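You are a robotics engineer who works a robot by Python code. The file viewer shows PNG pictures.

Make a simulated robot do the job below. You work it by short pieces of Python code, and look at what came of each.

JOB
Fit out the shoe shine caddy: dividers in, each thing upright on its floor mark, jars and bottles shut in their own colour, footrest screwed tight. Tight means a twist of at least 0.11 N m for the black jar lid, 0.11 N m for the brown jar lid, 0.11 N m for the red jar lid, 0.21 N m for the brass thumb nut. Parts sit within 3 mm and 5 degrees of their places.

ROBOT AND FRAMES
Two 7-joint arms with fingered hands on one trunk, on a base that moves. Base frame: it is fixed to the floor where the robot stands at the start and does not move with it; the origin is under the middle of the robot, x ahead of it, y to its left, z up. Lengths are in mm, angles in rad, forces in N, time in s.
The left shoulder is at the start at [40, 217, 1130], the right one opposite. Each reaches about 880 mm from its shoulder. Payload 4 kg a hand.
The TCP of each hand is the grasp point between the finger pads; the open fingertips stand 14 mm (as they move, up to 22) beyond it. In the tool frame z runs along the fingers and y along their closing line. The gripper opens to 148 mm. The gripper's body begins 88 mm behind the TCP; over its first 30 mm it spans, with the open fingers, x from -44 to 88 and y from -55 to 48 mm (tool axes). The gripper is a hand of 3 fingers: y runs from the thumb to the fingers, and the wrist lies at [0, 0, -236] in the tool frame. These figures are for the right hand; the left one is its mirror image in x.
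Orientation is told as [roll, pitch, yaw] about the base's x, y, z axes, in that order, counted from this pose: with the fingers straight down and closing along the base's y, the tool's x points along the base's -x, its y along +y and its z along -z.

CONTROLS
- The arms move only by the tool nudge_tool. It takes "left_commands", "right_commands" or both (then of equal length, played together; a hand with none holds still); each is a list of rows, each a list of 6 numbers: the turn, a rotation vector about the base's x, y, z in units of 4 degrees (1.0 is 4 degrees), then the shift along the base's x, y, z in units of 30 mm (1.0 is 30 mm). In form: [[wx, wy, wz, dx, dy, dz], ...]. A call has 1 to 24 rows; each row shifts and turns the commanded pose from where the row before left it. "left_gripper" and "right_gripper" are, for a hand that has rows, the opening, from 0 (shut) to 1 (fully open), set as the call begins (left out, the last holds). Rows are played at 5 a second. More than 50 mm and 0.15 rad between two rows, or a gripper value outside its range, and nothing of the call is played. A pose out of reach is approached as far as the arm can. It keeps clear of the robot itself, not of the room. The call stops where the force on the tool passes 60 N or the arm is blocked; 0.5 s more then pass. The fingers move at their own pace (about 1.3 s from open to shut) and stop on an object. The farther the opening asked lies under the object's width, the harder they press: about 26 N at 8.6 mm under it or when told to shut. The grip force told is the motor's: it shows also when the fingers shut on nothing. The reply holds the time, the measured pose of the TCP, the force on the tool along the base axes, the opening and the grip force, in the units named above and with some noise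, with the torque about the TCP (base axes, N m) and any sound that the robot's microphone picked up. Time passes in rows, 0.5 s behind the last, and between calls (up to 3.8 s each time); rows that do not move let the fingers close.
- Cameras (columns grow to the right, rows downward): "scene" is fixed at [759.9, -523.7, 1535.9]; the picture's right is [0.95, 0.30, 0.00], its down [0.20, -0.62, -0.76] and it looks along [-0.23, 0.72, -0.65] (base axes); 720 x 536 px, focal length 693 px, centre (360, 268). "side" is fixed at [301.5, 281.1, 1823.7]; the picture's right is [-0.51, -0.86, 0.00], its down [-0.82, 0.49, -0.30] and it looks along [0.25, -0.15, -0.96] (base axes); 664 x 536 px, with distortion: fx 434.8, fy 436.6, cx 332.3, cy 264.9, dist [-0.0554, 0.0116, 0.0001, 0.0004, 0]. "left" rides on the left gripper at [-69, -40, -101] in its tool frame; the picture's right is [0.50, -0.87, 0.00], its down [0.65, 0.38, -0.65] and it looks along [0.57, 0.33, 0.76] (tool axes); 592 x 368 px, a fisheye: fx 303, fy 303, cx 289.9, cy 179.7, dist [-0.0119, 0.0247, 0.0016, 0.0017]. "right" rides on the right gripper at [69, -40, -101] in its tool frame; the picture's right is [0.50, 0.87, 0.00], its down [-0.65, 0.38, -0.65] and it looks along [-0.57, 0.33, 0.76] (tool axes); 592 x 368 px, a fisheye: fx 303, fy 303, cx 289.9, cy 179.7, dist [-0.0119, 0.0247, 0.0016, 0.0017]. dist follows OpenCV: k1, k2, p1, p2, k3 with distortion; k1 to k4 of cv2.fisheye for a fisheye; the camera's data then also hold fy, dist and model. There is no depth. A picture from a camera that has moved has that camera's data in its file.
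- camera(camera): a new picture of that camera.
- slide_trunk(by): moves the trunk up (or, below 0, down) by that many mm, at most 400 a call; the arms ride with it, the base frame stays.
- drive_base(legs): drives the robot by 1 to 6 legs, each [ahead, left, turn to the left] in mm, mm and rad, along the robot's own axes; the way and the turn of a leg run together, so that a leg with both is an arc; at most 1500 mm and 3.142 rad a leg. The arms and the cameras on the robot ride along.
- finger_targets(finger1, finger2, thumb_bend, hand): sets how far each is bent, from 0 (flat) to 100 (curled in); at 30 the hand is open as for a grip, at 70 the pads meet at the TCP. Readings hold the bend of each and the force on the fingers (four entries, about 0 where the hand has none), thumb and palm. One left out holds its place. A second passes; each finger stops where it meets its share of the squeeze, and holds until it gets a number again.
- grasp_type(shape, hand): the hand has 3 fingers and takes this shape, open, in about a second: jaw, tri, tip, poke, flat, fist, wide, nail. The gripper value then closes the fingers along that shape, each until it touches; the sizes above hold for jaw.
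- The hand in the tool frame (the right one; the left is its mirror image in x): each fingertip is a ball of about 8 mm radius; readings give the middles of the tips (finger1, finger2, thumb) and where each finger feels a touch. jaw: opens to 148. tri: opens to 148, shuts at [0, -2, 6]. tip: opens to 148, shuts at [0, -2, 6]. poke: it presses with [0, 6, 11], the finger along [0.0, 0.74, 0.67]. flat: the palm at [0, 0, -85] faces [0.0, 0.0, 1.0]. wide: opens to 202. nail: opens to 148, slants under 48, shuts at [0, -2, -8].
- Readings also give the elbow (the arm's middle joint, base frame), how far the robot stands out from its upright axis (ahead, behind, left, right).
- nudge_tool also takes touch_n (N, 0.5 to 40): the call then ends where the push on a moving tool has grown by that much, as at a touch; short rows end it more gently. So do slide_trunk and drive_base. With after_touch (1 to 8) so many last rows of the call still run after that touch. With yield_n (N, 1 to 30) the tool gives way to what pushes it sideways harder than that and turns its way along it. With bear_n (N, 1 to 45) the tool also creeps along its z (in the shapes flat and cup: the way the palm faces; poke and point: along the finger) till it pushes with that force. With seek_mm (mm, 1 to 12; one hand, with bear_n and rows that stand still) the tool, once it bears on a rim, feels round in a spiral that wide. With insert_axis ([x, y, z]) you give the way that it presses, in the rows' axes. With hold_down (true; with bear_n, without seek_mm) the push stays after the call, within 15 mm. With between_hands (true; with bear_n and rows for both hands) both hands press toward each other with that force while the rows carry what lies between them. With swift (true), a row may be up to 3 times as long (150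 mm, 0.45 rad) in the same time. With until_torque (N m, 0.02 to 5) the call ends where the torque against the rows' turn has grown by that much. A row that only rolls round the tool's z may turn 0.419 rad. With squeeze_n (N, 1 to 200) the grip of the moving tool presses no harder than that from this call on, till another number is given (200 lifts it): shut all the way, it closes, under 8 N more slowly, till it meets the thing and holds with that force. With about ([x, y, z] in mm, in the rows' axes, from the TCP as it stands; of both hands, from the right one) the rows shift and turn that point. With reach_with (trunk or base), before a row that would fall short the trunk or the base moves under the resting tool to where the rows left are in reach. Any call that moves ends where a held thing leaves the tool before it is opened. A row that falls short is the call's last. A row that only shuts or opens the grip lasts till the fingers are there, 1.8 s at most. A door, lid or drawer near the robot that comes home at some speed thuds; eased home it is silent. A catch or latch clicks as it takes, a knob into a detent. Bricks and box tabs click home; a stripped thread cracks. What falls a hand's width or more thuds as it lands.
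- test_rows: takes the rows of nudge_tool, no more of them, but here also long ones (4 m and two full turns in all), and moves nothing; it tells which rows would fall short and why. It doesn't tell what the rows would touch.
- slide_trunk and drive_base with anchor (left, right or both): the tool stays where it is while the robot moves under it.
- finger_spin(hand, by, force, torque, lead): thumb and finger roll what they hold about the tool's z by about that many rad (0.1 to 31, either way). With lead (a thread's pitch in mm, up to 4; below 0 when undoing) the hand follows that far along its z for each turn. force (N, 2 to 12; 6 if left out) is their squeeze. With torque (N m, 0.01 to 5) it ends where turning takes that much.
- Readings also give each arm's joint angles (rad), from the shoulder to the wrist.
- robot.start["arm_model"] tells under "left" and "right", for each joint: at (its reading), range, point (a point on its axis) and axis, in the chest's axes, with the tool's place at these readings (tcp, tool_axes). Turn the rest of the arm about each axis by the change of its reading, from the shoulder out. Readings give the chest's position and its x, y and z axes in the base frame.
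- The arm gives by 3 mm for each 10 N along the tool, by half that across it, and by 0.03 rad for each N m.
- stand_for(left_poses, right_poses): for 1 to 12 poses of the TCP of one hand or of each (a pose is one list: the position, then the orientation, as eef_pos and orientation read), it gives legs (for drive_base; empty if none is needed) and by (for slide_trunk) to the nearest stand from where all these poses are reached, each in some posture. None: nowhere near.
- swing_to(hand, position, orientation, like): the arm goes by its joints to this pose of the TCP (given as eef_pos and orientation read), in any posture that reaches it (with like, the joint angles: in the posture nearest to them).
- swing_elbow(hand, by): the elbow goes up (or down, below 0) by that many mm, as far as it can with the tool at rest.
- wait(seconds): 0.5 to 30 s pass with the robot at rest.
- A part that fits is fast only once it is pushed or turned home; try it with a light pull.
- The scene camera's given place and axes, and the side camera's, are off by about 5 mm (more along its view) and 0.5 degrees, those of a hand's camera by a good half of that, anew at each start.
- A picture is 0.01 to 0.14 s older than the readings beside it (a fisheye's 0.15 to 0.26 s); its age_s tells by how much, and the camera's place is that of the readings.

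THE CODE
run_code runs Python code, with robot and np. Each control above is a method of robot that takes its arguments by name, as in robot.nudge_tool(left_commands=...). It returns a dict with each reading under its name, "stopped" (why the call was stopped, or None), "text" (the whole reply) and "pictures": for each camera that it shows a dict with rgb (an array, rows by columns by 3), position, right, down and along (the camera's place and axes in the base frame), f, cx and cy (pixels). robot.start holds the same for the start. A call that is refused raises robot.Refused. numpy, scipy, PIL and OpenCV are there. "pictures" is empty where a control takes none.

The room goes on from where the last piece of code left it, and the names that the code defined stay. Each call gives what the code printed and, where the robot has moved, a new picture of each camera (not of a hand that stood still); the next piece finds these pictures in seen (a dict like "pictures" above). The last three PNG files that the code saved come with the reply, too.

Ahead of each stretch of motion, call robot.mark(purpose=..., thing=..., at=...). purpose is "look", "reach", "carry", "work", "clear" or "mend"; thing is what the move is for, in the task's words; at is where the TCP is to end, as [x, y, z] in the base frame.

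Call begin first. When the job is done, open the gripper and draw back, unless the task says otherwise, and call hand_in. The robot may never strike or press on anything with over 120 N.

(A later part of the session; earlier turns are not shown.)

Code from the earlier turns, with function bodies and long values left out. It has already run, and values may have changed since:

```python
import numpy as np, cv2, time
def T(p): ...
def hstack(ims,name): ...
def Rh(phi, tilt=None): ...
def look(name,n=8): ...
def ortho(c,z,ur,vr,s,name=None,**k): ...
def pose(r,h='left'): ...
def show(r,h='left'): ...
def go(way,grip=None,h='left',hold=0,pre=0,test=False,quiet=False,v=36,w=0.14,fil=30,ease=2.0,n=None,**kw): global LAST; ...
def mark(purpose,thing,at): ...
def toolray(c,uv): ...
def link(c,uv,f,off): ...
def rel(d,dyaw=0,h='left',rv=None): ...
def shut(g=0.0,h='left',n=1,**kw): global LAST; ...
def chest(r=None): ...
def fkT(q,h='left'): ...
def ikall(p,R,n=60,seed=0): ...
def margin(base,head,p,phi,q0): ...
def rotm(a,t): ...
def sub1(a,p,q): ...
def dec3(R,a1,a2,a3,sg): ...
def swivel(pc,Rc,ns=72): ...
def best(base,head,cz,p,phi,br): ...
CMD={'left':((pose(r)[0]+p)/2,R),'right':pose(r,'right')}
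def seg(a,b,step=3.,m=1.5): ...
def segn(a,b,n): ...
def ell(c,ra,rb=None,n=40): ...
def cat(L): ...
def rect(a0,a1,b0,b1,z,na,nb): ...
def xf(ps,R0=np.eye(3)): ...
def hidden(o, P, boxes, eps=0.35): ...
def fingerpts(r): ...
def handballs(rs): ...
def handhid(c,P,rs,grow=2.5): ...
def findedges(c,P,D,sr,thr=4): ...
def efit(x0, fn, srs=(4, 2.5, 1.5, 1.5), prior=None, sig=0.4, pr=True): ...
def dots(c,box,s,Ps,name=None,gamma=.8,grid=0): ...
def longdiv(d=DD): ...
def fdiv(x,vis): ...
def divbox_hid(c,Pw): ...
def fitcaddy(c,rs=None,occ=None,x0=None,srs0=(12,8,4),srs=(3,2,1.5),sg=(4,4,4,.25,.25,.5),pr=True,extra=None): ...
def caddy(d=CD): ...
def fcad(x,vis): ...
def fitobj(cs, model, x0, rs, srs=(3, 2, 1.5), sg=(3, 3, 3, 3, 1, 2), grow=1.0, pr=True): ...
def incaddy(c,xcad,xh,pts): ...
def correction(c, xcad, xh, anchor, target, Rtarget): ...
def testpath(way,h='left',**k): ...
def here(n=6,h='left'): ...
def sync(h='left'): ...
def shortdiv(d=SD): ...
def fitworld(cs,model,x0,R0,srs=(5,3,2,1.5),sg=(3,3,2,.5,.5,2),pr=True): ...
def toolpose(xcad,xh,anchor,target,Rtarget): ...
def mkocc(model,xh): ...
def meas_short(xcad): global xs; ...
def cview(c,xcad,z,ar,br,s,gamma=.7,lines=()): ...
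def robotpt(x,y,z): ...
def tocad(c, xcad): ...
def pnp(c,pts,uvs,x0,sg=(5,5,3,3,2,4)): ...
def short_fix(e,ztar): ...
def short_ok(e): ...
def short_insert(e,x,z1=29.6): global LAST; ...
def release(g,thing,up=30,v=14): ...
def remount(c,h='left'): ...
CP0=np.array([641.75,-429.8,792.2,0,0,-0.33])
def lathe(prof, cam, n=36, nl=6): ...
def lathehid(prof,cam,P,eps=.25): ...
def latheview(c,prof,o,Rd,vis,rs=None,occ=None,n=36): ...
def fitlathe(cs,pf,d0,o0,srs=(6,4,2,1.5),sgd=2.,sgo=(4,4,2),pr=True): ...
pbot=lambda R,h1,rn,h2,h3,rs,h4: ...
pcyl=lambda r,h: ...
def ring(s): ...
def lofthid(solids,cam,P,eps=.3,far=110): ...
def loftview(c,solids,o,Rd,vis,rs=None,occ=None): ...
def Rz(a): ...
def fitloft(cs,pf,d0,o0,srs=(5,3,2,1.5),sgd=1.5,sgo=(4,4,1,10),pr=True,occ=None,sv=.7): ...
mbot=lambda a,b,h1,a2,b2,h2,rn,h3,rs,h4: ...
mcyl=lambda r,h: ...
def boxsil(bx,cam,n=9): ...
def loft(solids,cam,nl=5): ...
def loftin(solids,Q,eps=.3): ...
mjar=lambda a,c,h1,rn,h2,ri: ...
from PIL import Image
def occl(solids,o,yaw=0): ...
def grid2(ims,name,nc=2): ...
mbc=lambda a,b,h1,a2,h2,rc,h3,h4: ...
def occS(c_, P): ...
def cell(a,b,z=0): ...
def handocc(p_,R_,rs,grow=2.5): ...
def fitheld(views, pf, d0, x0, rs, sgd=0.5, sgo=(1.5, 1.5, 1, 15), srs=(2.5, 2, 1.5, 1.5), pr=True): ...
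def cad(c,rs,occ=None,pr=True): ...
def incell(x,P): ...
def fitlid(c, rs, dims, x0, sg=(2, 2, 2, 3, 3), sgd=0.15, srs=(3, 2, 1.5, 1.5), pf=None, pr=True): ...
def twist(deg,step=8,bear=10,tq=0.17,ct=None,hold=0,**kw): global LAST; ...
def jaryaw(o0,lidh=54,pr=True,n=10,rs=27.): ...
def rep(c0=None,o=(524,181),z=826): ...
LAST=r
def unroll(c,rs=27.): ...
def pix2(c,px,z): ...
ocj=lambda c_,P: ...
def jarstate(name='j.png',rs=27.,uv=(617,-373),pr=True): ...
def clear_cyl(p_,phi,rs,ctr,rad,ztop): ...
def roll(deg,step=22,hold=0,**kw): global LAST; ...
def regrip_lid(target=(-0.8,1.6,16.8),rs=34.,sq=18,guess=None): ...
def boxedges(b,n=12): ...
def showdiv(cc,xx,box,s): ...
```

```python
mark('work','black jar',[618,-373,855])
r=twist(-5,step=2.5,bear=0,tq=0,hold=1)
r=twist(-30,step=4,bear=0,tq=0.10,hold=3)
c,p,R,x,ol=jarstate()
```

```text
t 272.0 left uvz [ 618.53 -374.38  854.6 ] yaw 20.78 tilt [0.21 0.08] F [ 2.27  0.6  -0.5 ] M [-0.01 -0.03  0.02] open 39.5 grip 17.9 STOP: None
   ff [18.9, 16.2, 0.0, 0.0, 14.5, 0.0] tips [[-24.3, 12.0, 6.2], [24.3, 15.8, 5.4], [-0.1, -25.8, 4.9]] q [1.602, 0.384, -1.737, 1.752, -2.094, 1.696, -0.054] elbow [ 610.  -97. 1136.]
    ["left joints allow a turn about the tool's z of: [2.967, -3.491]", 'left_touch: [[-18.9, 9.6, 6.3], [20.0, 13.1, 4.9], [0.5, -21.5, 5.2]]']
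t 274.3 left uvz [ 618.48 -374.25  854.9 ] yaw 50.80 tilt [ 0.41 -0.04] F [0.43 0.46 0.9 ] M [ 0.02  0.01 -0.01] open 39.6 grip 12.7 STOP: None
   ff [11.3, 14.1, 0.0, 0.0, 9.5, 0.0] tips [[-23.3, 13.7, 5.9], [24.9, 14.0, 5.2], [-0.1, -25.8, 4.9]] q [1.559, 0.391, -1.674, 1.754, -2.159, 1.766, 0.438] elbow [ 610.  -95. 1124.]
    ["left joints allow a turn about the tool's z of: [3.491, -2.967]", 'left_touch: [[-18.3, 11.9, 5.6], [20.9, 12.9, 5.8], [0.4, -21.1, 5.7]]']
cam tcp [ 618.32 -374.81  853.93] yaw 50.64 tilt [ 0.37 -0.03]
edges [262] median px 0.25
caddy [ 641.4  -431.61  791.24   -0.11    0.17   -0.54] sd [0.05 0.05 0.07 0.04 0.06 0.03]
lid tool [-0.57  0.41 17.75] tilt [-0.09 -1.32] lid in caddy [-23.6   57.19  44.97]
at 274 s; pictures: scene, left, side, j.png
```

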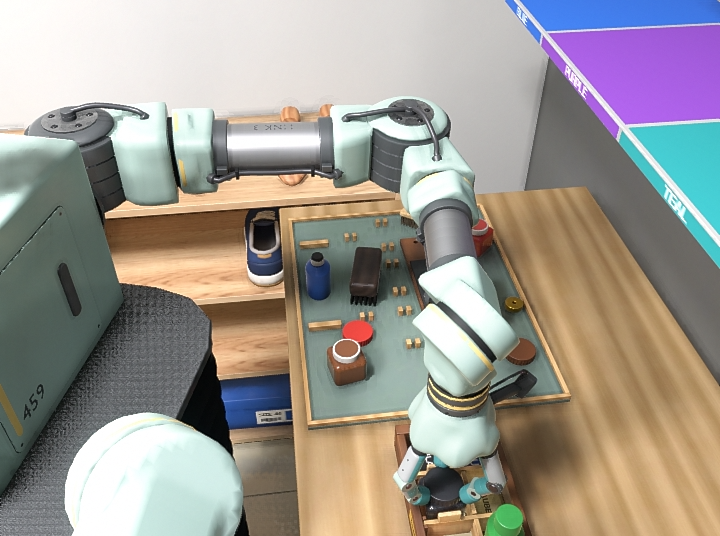

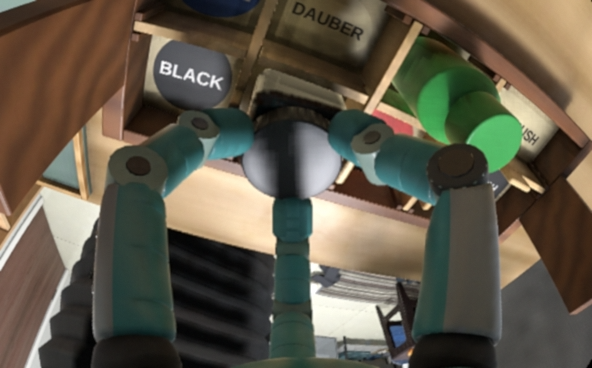

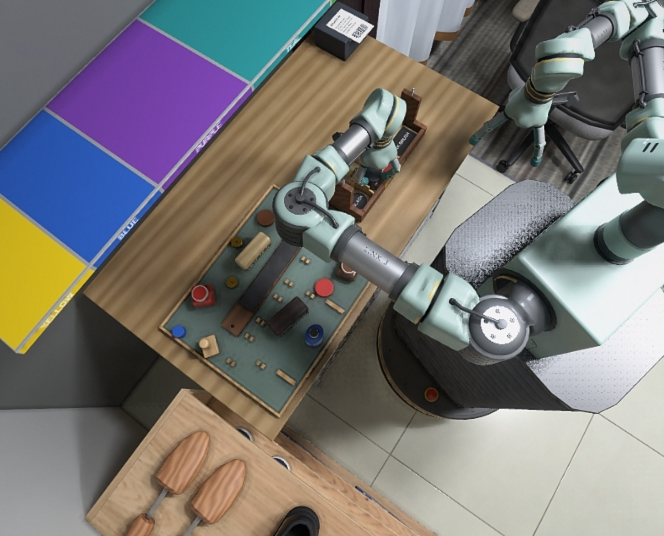

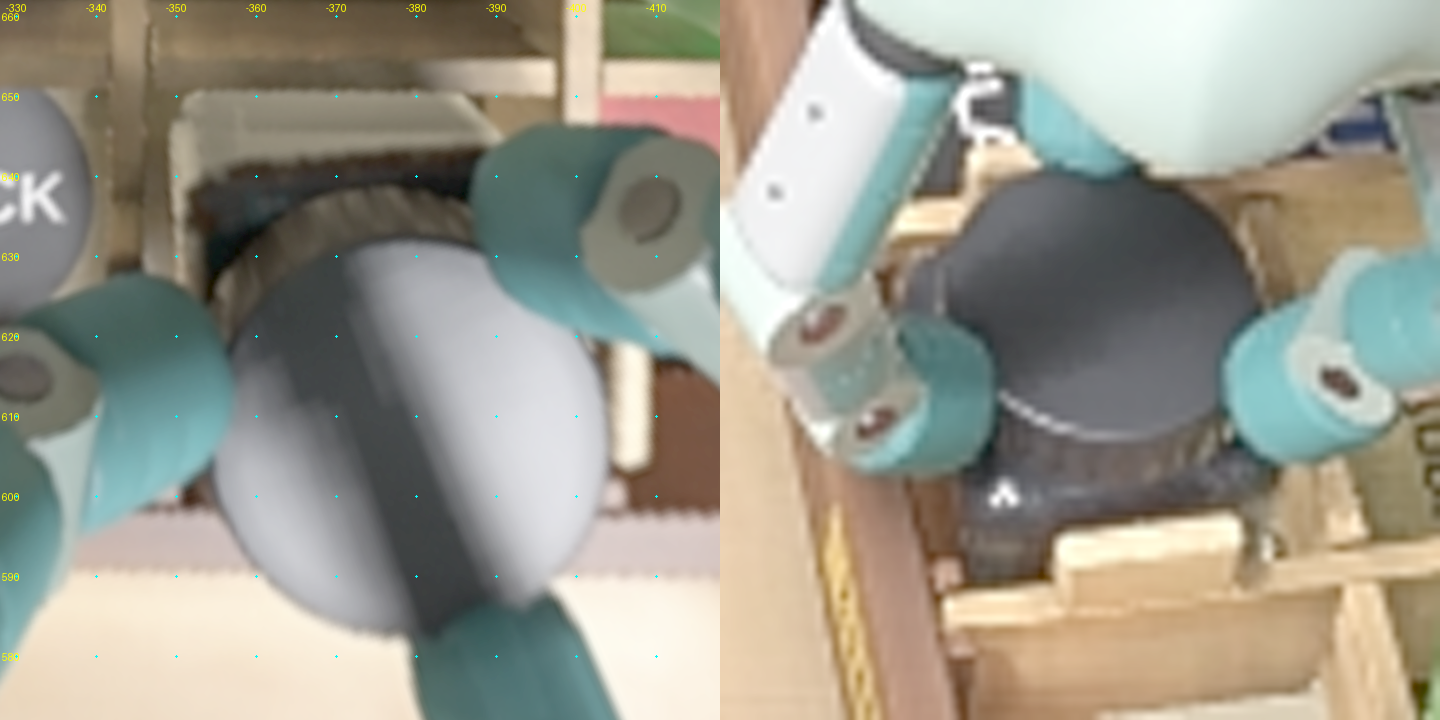

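```python
mark('reach','black jar',[618,-374,853])
CMD['left']=((p+pose(LAST)[0])/2,R.copy())
r=shut(0.325,n=1); assert r['left_finger_force']<3
go([(CMD['left'][0]+R@np.array([-0.5,0.3,0]),Rh(-21))],hold=3,ease=1,quiet=True); show(LAST)
c,p,R=here(8)
xl,Pl=fitlid(c,31.,[21.9,11.5],R@np.array([0,0,17.7]),sg=(3,3,1.5,.3,.3),sgd=0.05,srs=(4,3,2,1.5)); lt=R.T@xl[:3]; print('tool',lt)
dv=R@(lt-np.array([-0.8,1.0,16.1])); print(dv); assert np.linalg.norm(dv)<5
go([rel(dv)],n=1,ease=0,quiet=True)
r=shut(0.0,n=4,squeeze_n=20)
lidt=np.array([-0.8,1.0,15.8])
c,p,R,x,ol=jarstate()
```

```text
t 275.3 left uvz [ 619.1  -373.87  854.  ] yaw 50.69 tilt [ 0.41 -0.04] F [-0.59  0.39 -0.1 ] M [-0.    0.01 -0.02] open 45.2 grip 0.0 STOP: None
   ff [0.0, 0.1, 0.1, 0.1, 0.2, 0.0] tips [[-26.5, 15.6, 7.4], [27.9, 16.0, 6.2], [0.5, -30.0, 6.1]] q [1.559, 0.391, -1.674, 1.754, -2.159, 1.766, 0.436] elbow [ 608.  -93. 1123.]
    ["left joints allow a turn about the tool's z of: [3.491, -2.967]"]
t 278.0 left uvz [ 620.94 -372.3   855.6 ] yaw -20.93 tilt [0.16 0.25] F [ 0.37 -0.62  0.2 ] M [-0.   -0.01  0.01] open 48.6 grip 0.0 STOP: None
   ff [0.0, 0.0, 0.0, 0.0, 0.0, 0.0] tips [[-27.5, 15.9, 5.9], [27.9, 16.0, 6.2], [0.3, -32.4, 6.2]] q [1.67, 0.372, -1.833, 1.747, -1.997, 1.595, -0.749] elbow [ 612. -101. 1158.]
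    ["left joints allow a turn about the tool's z of: [2.269, -4.189]"]
cam tcp [ 618.63 -371.65  854.73] yaw -21.03 tilt [0.07 0.36]
edges [52] median px 0.35
lid off [ -0.93  -1.65 -18.37] tilt rv [-0.53 -0.35] dims [21.89 11.51] sd [0.23 0.21 0.38 0.25 0.29]
tool [ 0.25 -1.99 18.36]
[-2.05 -2.4  -2.28]
t 280.9 left uvz [ 617.88 -378.38  852.7 ] yaw -20.99 tilt [0.13 0.01] F [-1.36 -2.45  0.1 ] M [-0.11  0.03  0.03] open 42.9 grip 20.3 STOP: None
   ff [15.4, 16.4, 0.1, 0.1, 17.7, 0.0] tips [[-22.0, 10.6, 4.0], [25.5, 14.1, 5.2], [0.5, -27.9, 4.5]] q [1.662, 0.361, -1.831, 1.742, -2.0, 1.59, -0.74] elbow [ 611. -103. 1156.]
    ["left joints allow a turn about the tool's z of: [2.269, -4.189]", 'left_touch: [[-17.3, 9.9, 4.1], [22.4, 10.5, 5.4], [1.0, -27.6, 11.9]]']
cam tcp [ 616.89 -377.37  852.15] yaw -20.89 tilt [0.1  0.12]
edges [165] median px 0.24
caddy [ 641.39 -430.76  792.1    -0.12   -0.23   -0.34] sd [0.08 0.06 0.12 0.06 0.1  0.05]
lid tool [ 0.6  -1.17 14.73] tilt [ 0.73 -2.01] lid in caddy [-25.59  52.3   45.52]
at 281 s; pictures: scene, left, side, j.png
```

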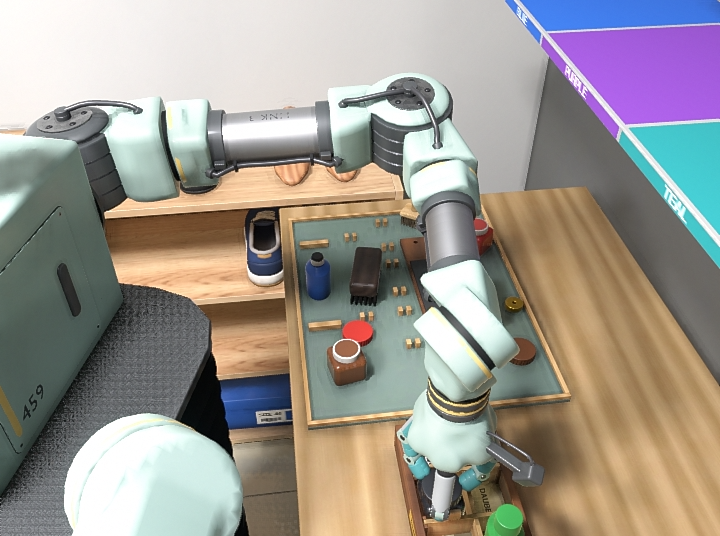

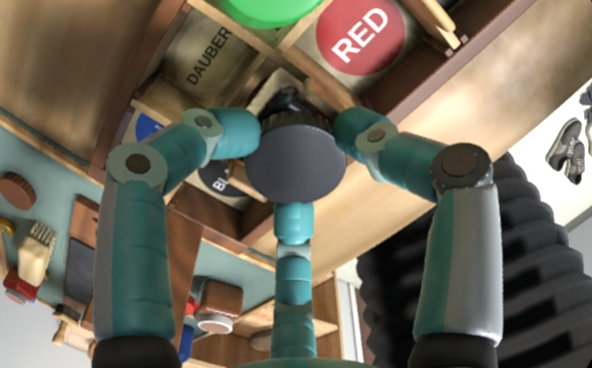

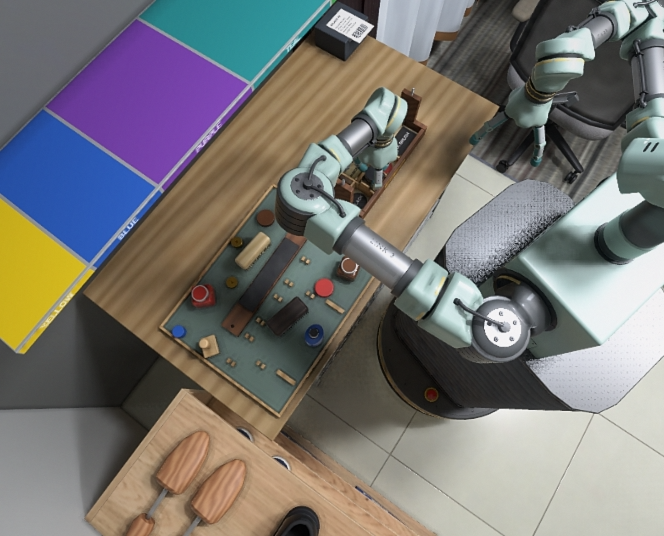

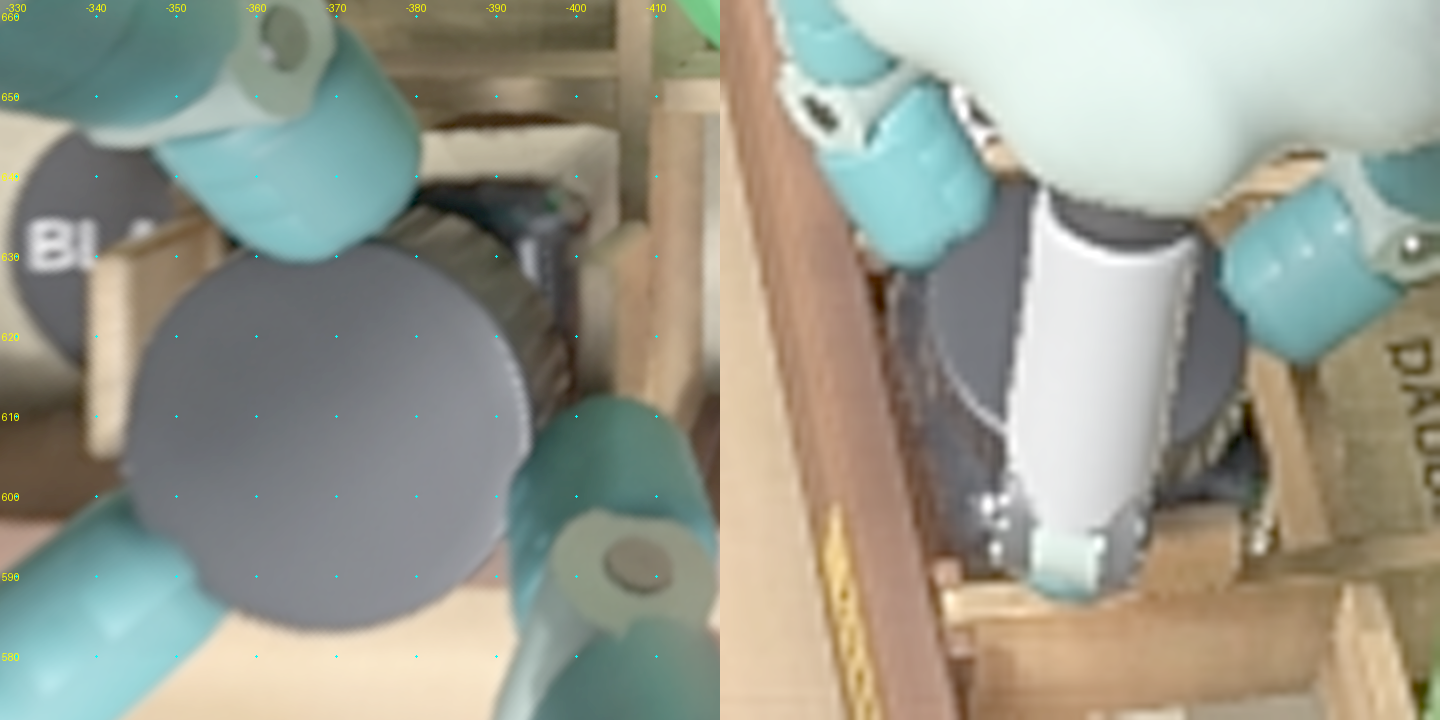

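```python
mark('mend','black jar',[618,-375,853])
r=shut(0.315,n=1); assert r['left_finger_force']<3
go([rel((0.5,2.8,0.9))],n=1,ease=0,hold=4,quiet=True); show(LAST)
c,p,R=here(8)
xl,Pl=fitlid(c,31.,[21.9,11.5],R@np.array([0,-2,16.7]),sg=(3,3,1.5,.3,.3),sgd=0.05,srs=(5,3,2,1.5)); lt=R.T@xl[:3]; print('tool',lt)
x,Pc=cad(c,31.,occl(mcyl(31,58),p+xl[:3]-[0,0,45])); print('lid',incell(x,p+xl[:3]),'tcp',incell(x,p))
S=look('scene',8)
hstack([dots(c,(200,30,400,230),4,[Pl],gamma=.6),showdiv(S,CP0,(400,440,500,536),8)],'j.png')
```

```text
t 281.6 left uvz [ 617.98 -376.99  853.1 ] yaw -20.87 tilt [0.17 0.12] F [ 0.05 -0.13  1.2 ] M [-0.03  0.06 -0.02] open 46.2 grip 0.0 STOP: None
   ff [0.4, 0.4, 0.1, 0.0, 2.0, 0.0] tips [[-23.8, 11.6, 4.2], [27.5, 14.6, 4.3], [0.2, -30.4, 6.4]] q [1.662, 0.363, -1.831, 1.742, -2.0, 1.592, -0.742] elbow [ 611. -103. 1156.]
    ["left joints allow a turn about the tool's z of: [2.269, -4.189]", 'left_touch: [[-17.2, 10.1, 5.3], [21.8, 11.8, 5.0], [-0.1, -29.8, 11.5]]']
t 283.2 left uvz [ 618.41 -373.22  854.6 ] yaw -21.05 tilt [0.14 0.19] F [-0.29 -2.51 -0.2 ] M [-0.03  0.03  0.02] open 45.4 grip 0.2 STOP: None
   ff [0.6, 1.1, 0.1, 0.0, 3.2, 0.1] tips [[-24.3, 12.8, 4.9], [25.7, 14.1, 6.9], [-0.4, -31.1, 6.4]] q [1.665, 0.368, -1.833, 1.749, -2.0, 1.593, -0.742] elbow [ 610. -102. 1156.]
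    ["left joints allow a turn about the tool's z of: [2.269, -4.189]", 'left_touch: [[-17.4, 10.1, 4.7], [20.9, 10.9, 5.4], [1.0, -32.3, 12.5]]']
cam tcp [ 618.72 -374.04  853.79] yaw -20.94 tilt [0.11 0.26]
edges [58] median px 0.27
lid off [ -1.69  -2.29 -17.11] tilt rv [-0.31 -0.48] dims [21.88 11.52] sd [0.19 0.21 0.33 0.24 0.27]
tool [ 0.76 -2.83 17.1 ]
edges [161] median px 0.21
caddy [ 642.39 -431.02  792.73   -0.13   -0.16   -0.43] sd [0.08 0.06 0.12 0.06 0.1  0.04]
lid [-25.63  54.4   44.14] tcp [-23.91  56.66  61.26]
at 283 s; pictures: scene, left, side, j.png
```

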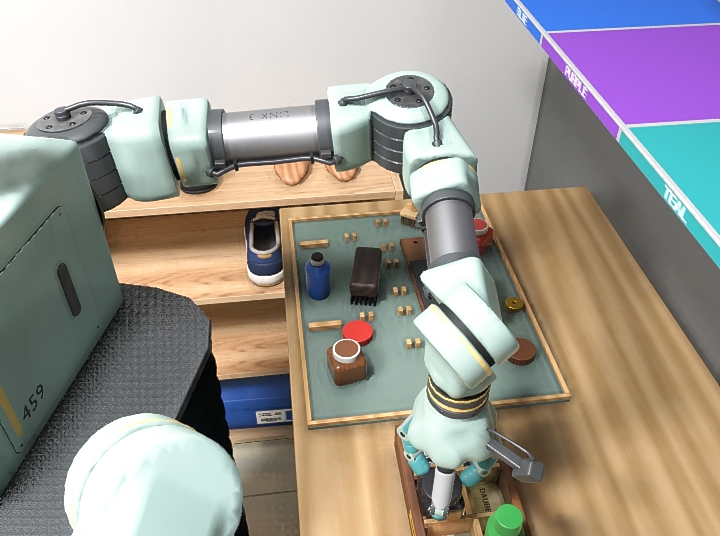

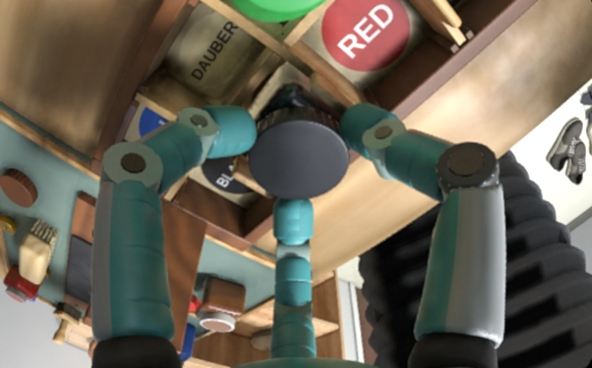

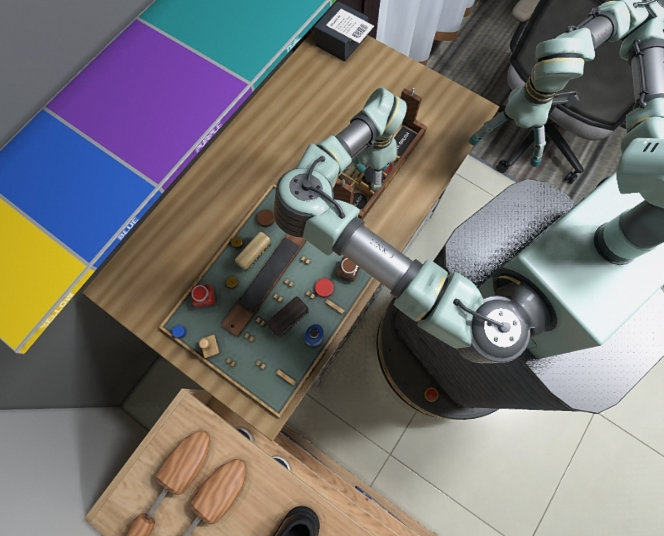

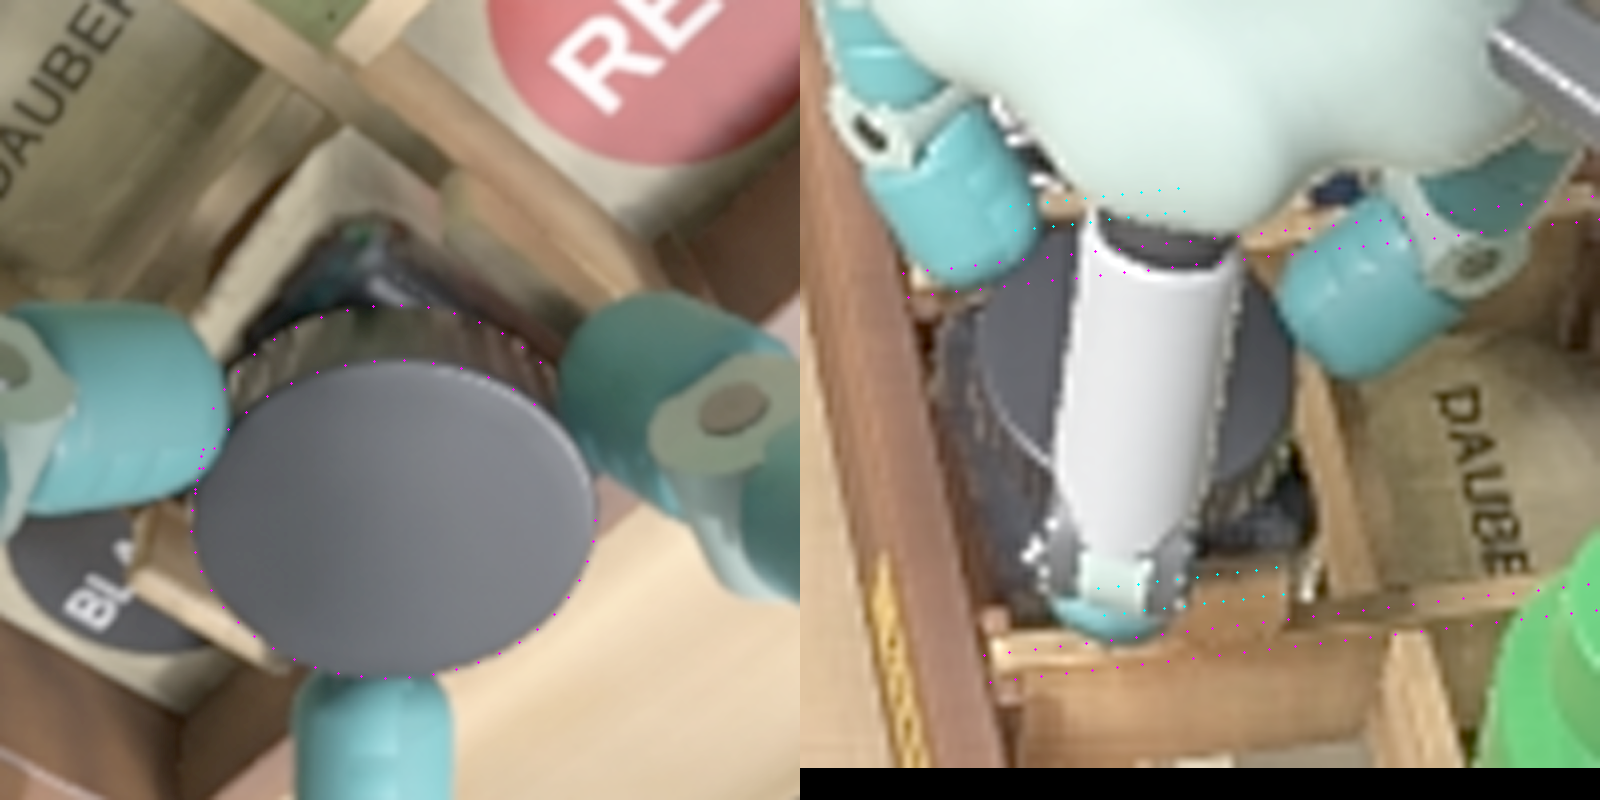

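```python
CMD['left']=((p+pose(LAST)[0])/2,R.copy())
go([rel((0,-1.5,0.5))],n=1,ease=0,grip=0.36,hold=1,quiet=True); print(LAST['left_finger forces'])
go([(CMD['left'][0]+[-1.3,-0.7,3.0],Rh(-34))],n=3,ease=0,hold=0,quiet=True); print(LAST['left_finger forces'])
r=shut(0.325,n=4)
c,p,R=here(8)
xl,Pl=fitlid(c,31.,[21.9,11.5],R@np.array([0,0,20.5]),sg=(3,3,1.5,.3,.3),sgd=0.05,srs=(5,3,2,1.5)); lt=R.T@xl[:3]; print('tool',lt)
x,Pc=cad(c,31.,occl(mcyl(31,58),p+xl[:3]-[0,0,45])); print('lid',incell(x,p+xl[:3]),'tcp',incell(x,p))
S=look('scene',8)
hstack([dots(c,(200,30,400,230),4,[Pl],gamma=.6),showdiv(S,CP0,(400,440,500,536),8)],'j.png')
ortho(c,833,(575,665),(-420,-330),8,'o.png',gamma=.55)
```

```text
[0.0, 0.1, 0.1, 0.0, 0.3, 0.0]
[0.0, 0.1, 0.0, 0.0, 0.0, 0.1]
t 286.5 left uvz [ 617.81 -374.26  855.5 ] yaw -34.17 tilt [-0.02 -0.13] F [-0.85 -0.16  0.  ] M [ 0.03 -0.   -0.05] open 48.6 grip 0.0 STOP: None
   ff [0.0, 0.0, 0.1, 0.0, 0.1, 0.0] tips [[-28.0, 15.6, 6.3], [27.7, 15.6, 5.7], [0.3, -31.8, 6.2]] q [1.686, 0.367, -1.852, 1.754, -1.972, 1.566, -0.962] elbow [ 609. -103. 1164.]
    ["left joints allow a turn about the tool's z of: [2.094, -4.538]"]
cam tcp [ 616.15 -373.67  855.79] yaw -34.12 tilt [-0.1   0.02]
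edges [47] median px 0.23
lid off [ -0.28  -2.58 -19.34] tilt rv [-0.19  0.22] dims [21.91 11.51] sd [0.14 0.22 0.34 0.28 0.28]
tool [-1.24 -2.28 19.34]
edges [155] median px 0.26
caddy [ 640.65 -430.11  791.92   -0.05   -0.16   -0.5 ] sd [0.07 0.07 0.15 0.07 0.11 0.06]
lid [-25.12  53.61  44.65] tcp [-24.8   56.17  63.99]
at 287 s; pictures: scene, left, side, j.png, o.png
```

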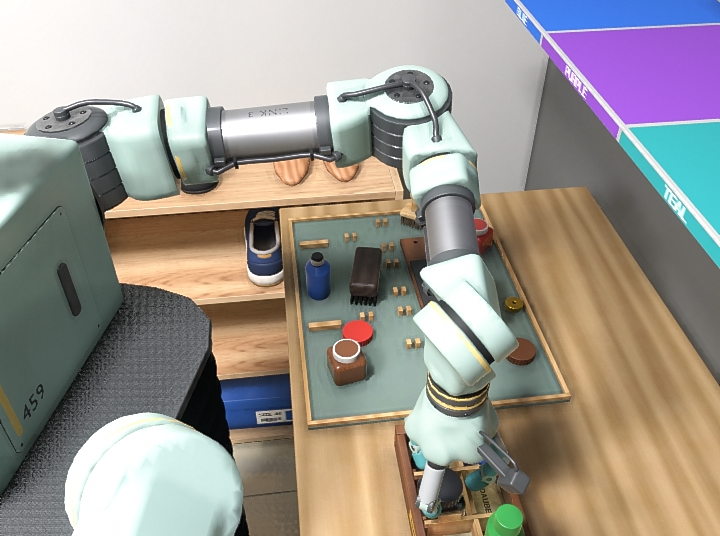

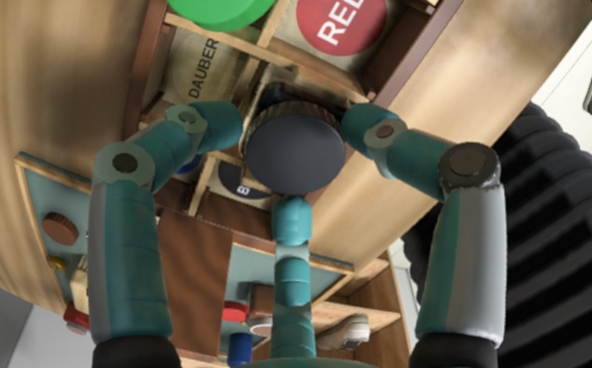

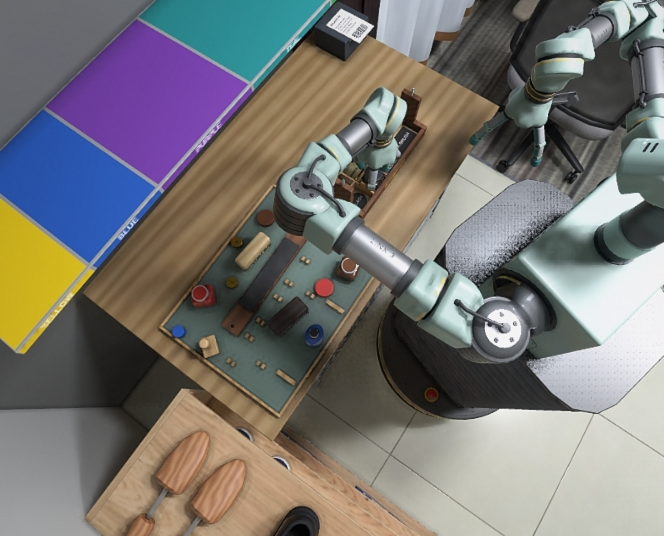

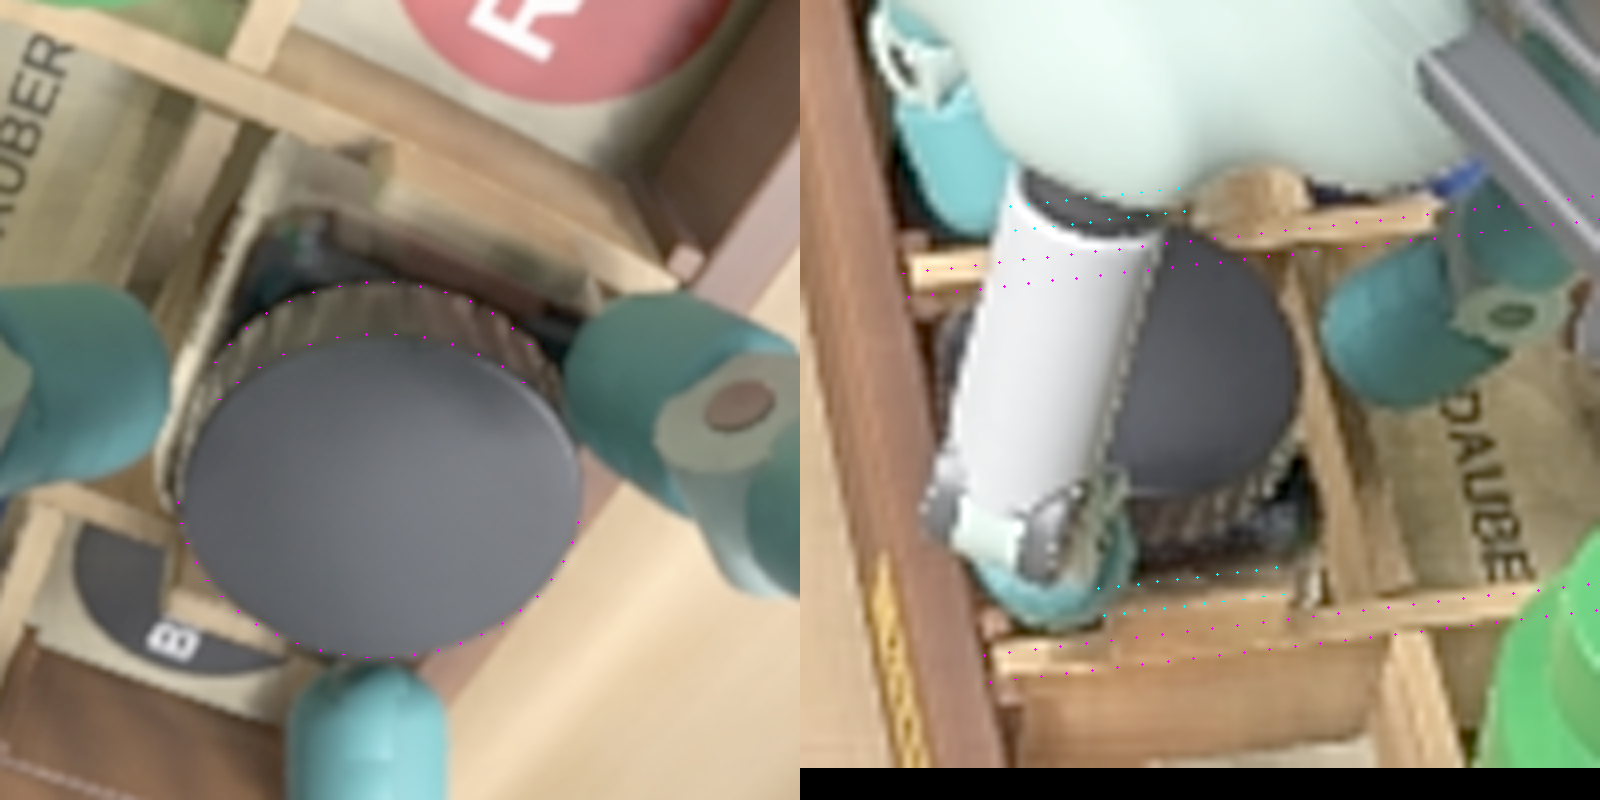

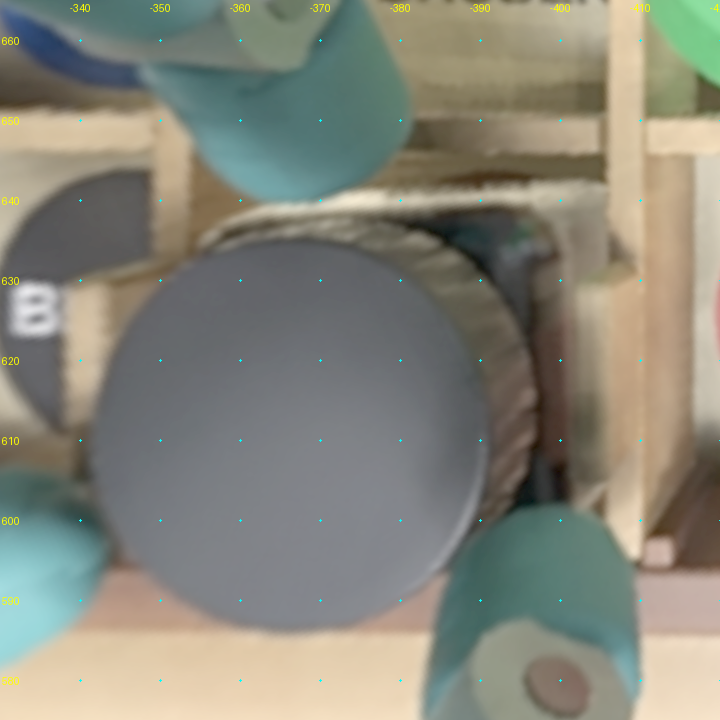

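```python
dv=R@(lt-np.array([-0.6,0.3,16.2]))+[-0.8,0,0]; print(dv)
CMD['left']=((p+pose(LAST)[0])/2,R.copy())
go([rel((dv[0],dv[1],-0.3),0.5),rel(dv,0.5)],n=3,ease=0,fil=0,hold=1,quiet=True); print(LAST['left_finger forces'])
r=shut(0.0,n=4,squeeze_n=20)
lidt=np.array([-0.8,1.0,15.8])
c,p,R,x,ol=jarstate()
```

```text
[-1.72 -2.49 -3.14]
[0.0, 0.0, 0.1, 0.0, 0.1, 0.0]
t 289.0 left uvz [ 614.2  -377.99  853.1 ] yaw -33.65 tilt [-0.1   0.06] F [-0.23  0.22  0.  ] M [0.02 0.02 0.01] open 40.4 grip 20.3 STOP: None
   ff [17.4, 18.9, 0.1, 0.0, 17.3, 0.0] tips [[-24.3, 13.7, 4.8], [24.1, 14.2, 5.7], [0.2, -24.5, 4.8]] q [1.679, 0.358, -1.852, 1.751, -1.976, 1.566, -0.946] elbow [ 608. -105. 1159.]
    ["left joints allow a turn about the tool's z of: [2.094, -4.538]", 'left_touch: [[-19.9, 12.0, 5.1], [20.5, 12.5, 5.9], [0.2, -19.5, 4.8]]']
cam tcp [ 614.7  -375.68  853.3 ] yaw -33.69 tilt [-0.08  0.04]
edges [149] median px 0.22
caddy [ 641.18 -429.68  792.43   -0.13   -0.14   -0.56] sd [0.07 0.07 0.14 0.07 0.11 0.06]
lid tool [-2.16  0.47 15.76] tilt [-1.56  0.01] lid in caddy [-24.86  52.86  45.29]
at 289 s; pictures: scene, left, side, j.png
```

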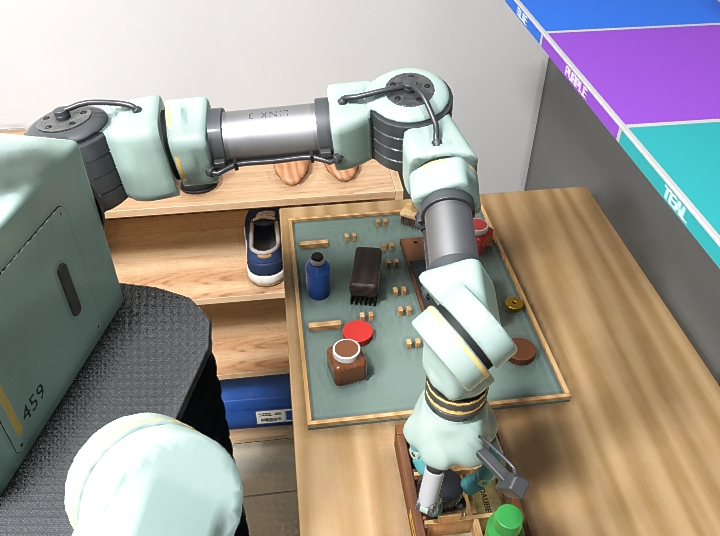

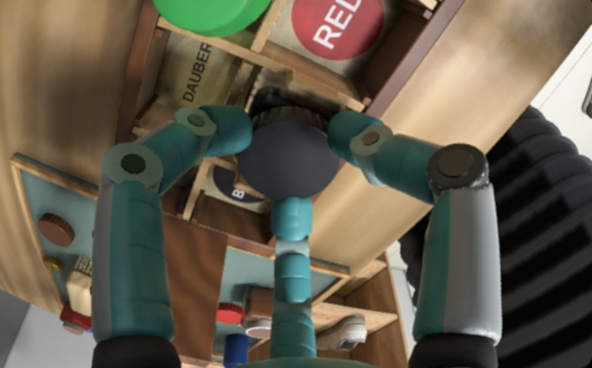

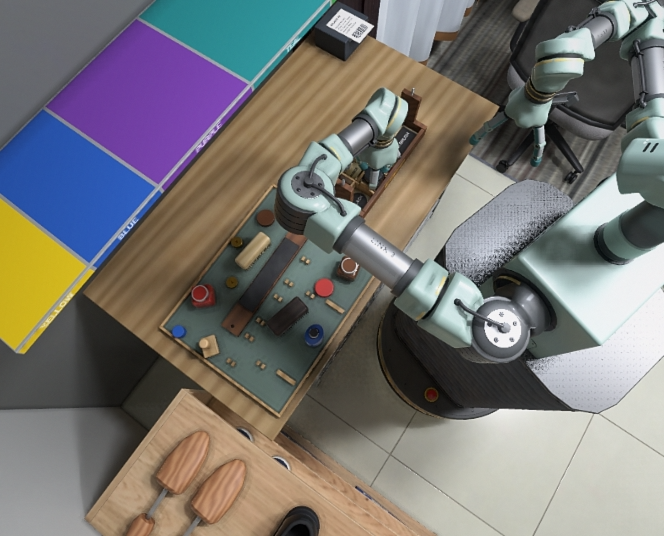

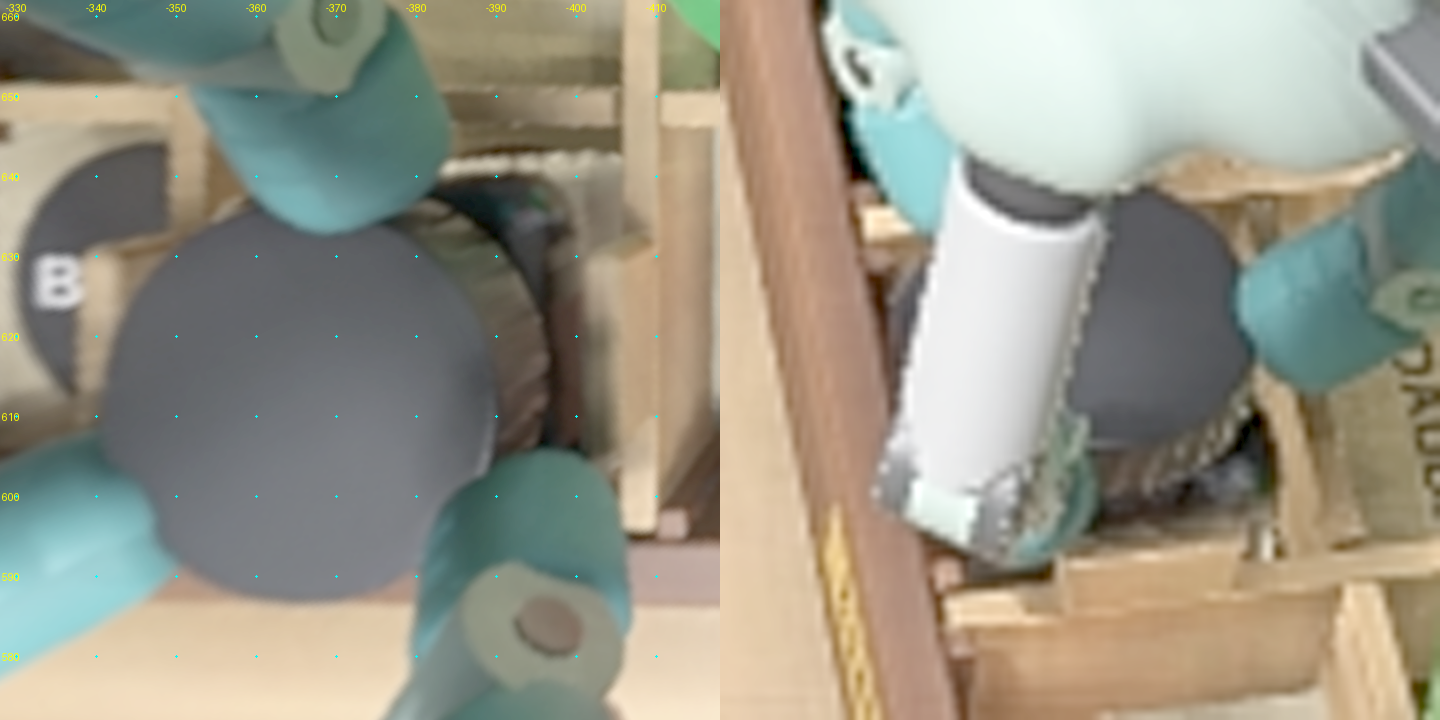

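```python
lidt=np.array([-2.0,0.6,15.8])
mark('carry','black jar',[615,-313,905])
CMD['left']=((p+pose(LAST)[0])/2,R.copy()); p0=CMD['left'][0].copy()
go([rel((0,2.5,3)),rel((0,3,25))],v=8,ease=1,fil=2,quiet=True); print(LAST['left_finger forces'],T(LAST['left_ft_force']))
assert LAST['left_gripper_width']>38.5
go([(p0+[0,4,57],Rh(-34.5)),(p0+[-0.6,62.5,57],Rh(-35.5)),(p0+[-0.6,62.5,50],Rh(-35.5))],v=16,fil=6,hold=5)
c,p,R,x,ol=jarstate(uv=(617,-312))
Image.fromarray(c['rgb']).resize((1184,736),Image.LANCZOS).save('l.png')
print('tcp',incell(x,p))
```

```text
[17.2, 18.6, 0.0, 0.0, 15.9, 0.0] [ 0.36  0.05 -1.1 ]
t 293.3 left uvz [ 613.66 -315.5   902.6 ] yaw -35.20 tilt [-0.11 -0.06] F [ 0.82  1.05 -1.5 ] M [ 0.03 -0.01 -0.02] open 40.1 grip 19.8 STOP: None
   ff [18.4, 19.1, 0.0, 0.0, 15.9, 0.1] tips [[-23.7, 13.9, 5.3], [23.2, 13.8, 5.2], [0.2, -24.5, 4.8]] q [1.794, 0.532, -1.847, 1.913, -1.925, 1.62, -1.026] elbow [ 600.  -39. 1195.]
    ["left joints allow a turn about the tool's z of: [1.92, -4.538]", 'left_touch: [[-19.8, 12.7, 5.9], [20.2, 12.1, 5.8], [0.1, -20.5, 4.9]]']
cam tcp [ 614.   -313.18  902.1 ] yaw -35.16 tilt [-0.05  0.06]
edges [155] median px 0.14
caddy [ 641.01 -429.58  791.62    0.15   -0.07   -0.48] sd [0.13 0.08 0.22 0.13 0.11 0.07]
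lid tool [-1.54  0.98 17.  ] tilt [-1.37  0.09] lid in caddy [-26.07 116.35  93.21]
tcp [-27.86 116.45 110.21]
at 293 s; pictures: scene, left, side, j.png, l.png
```

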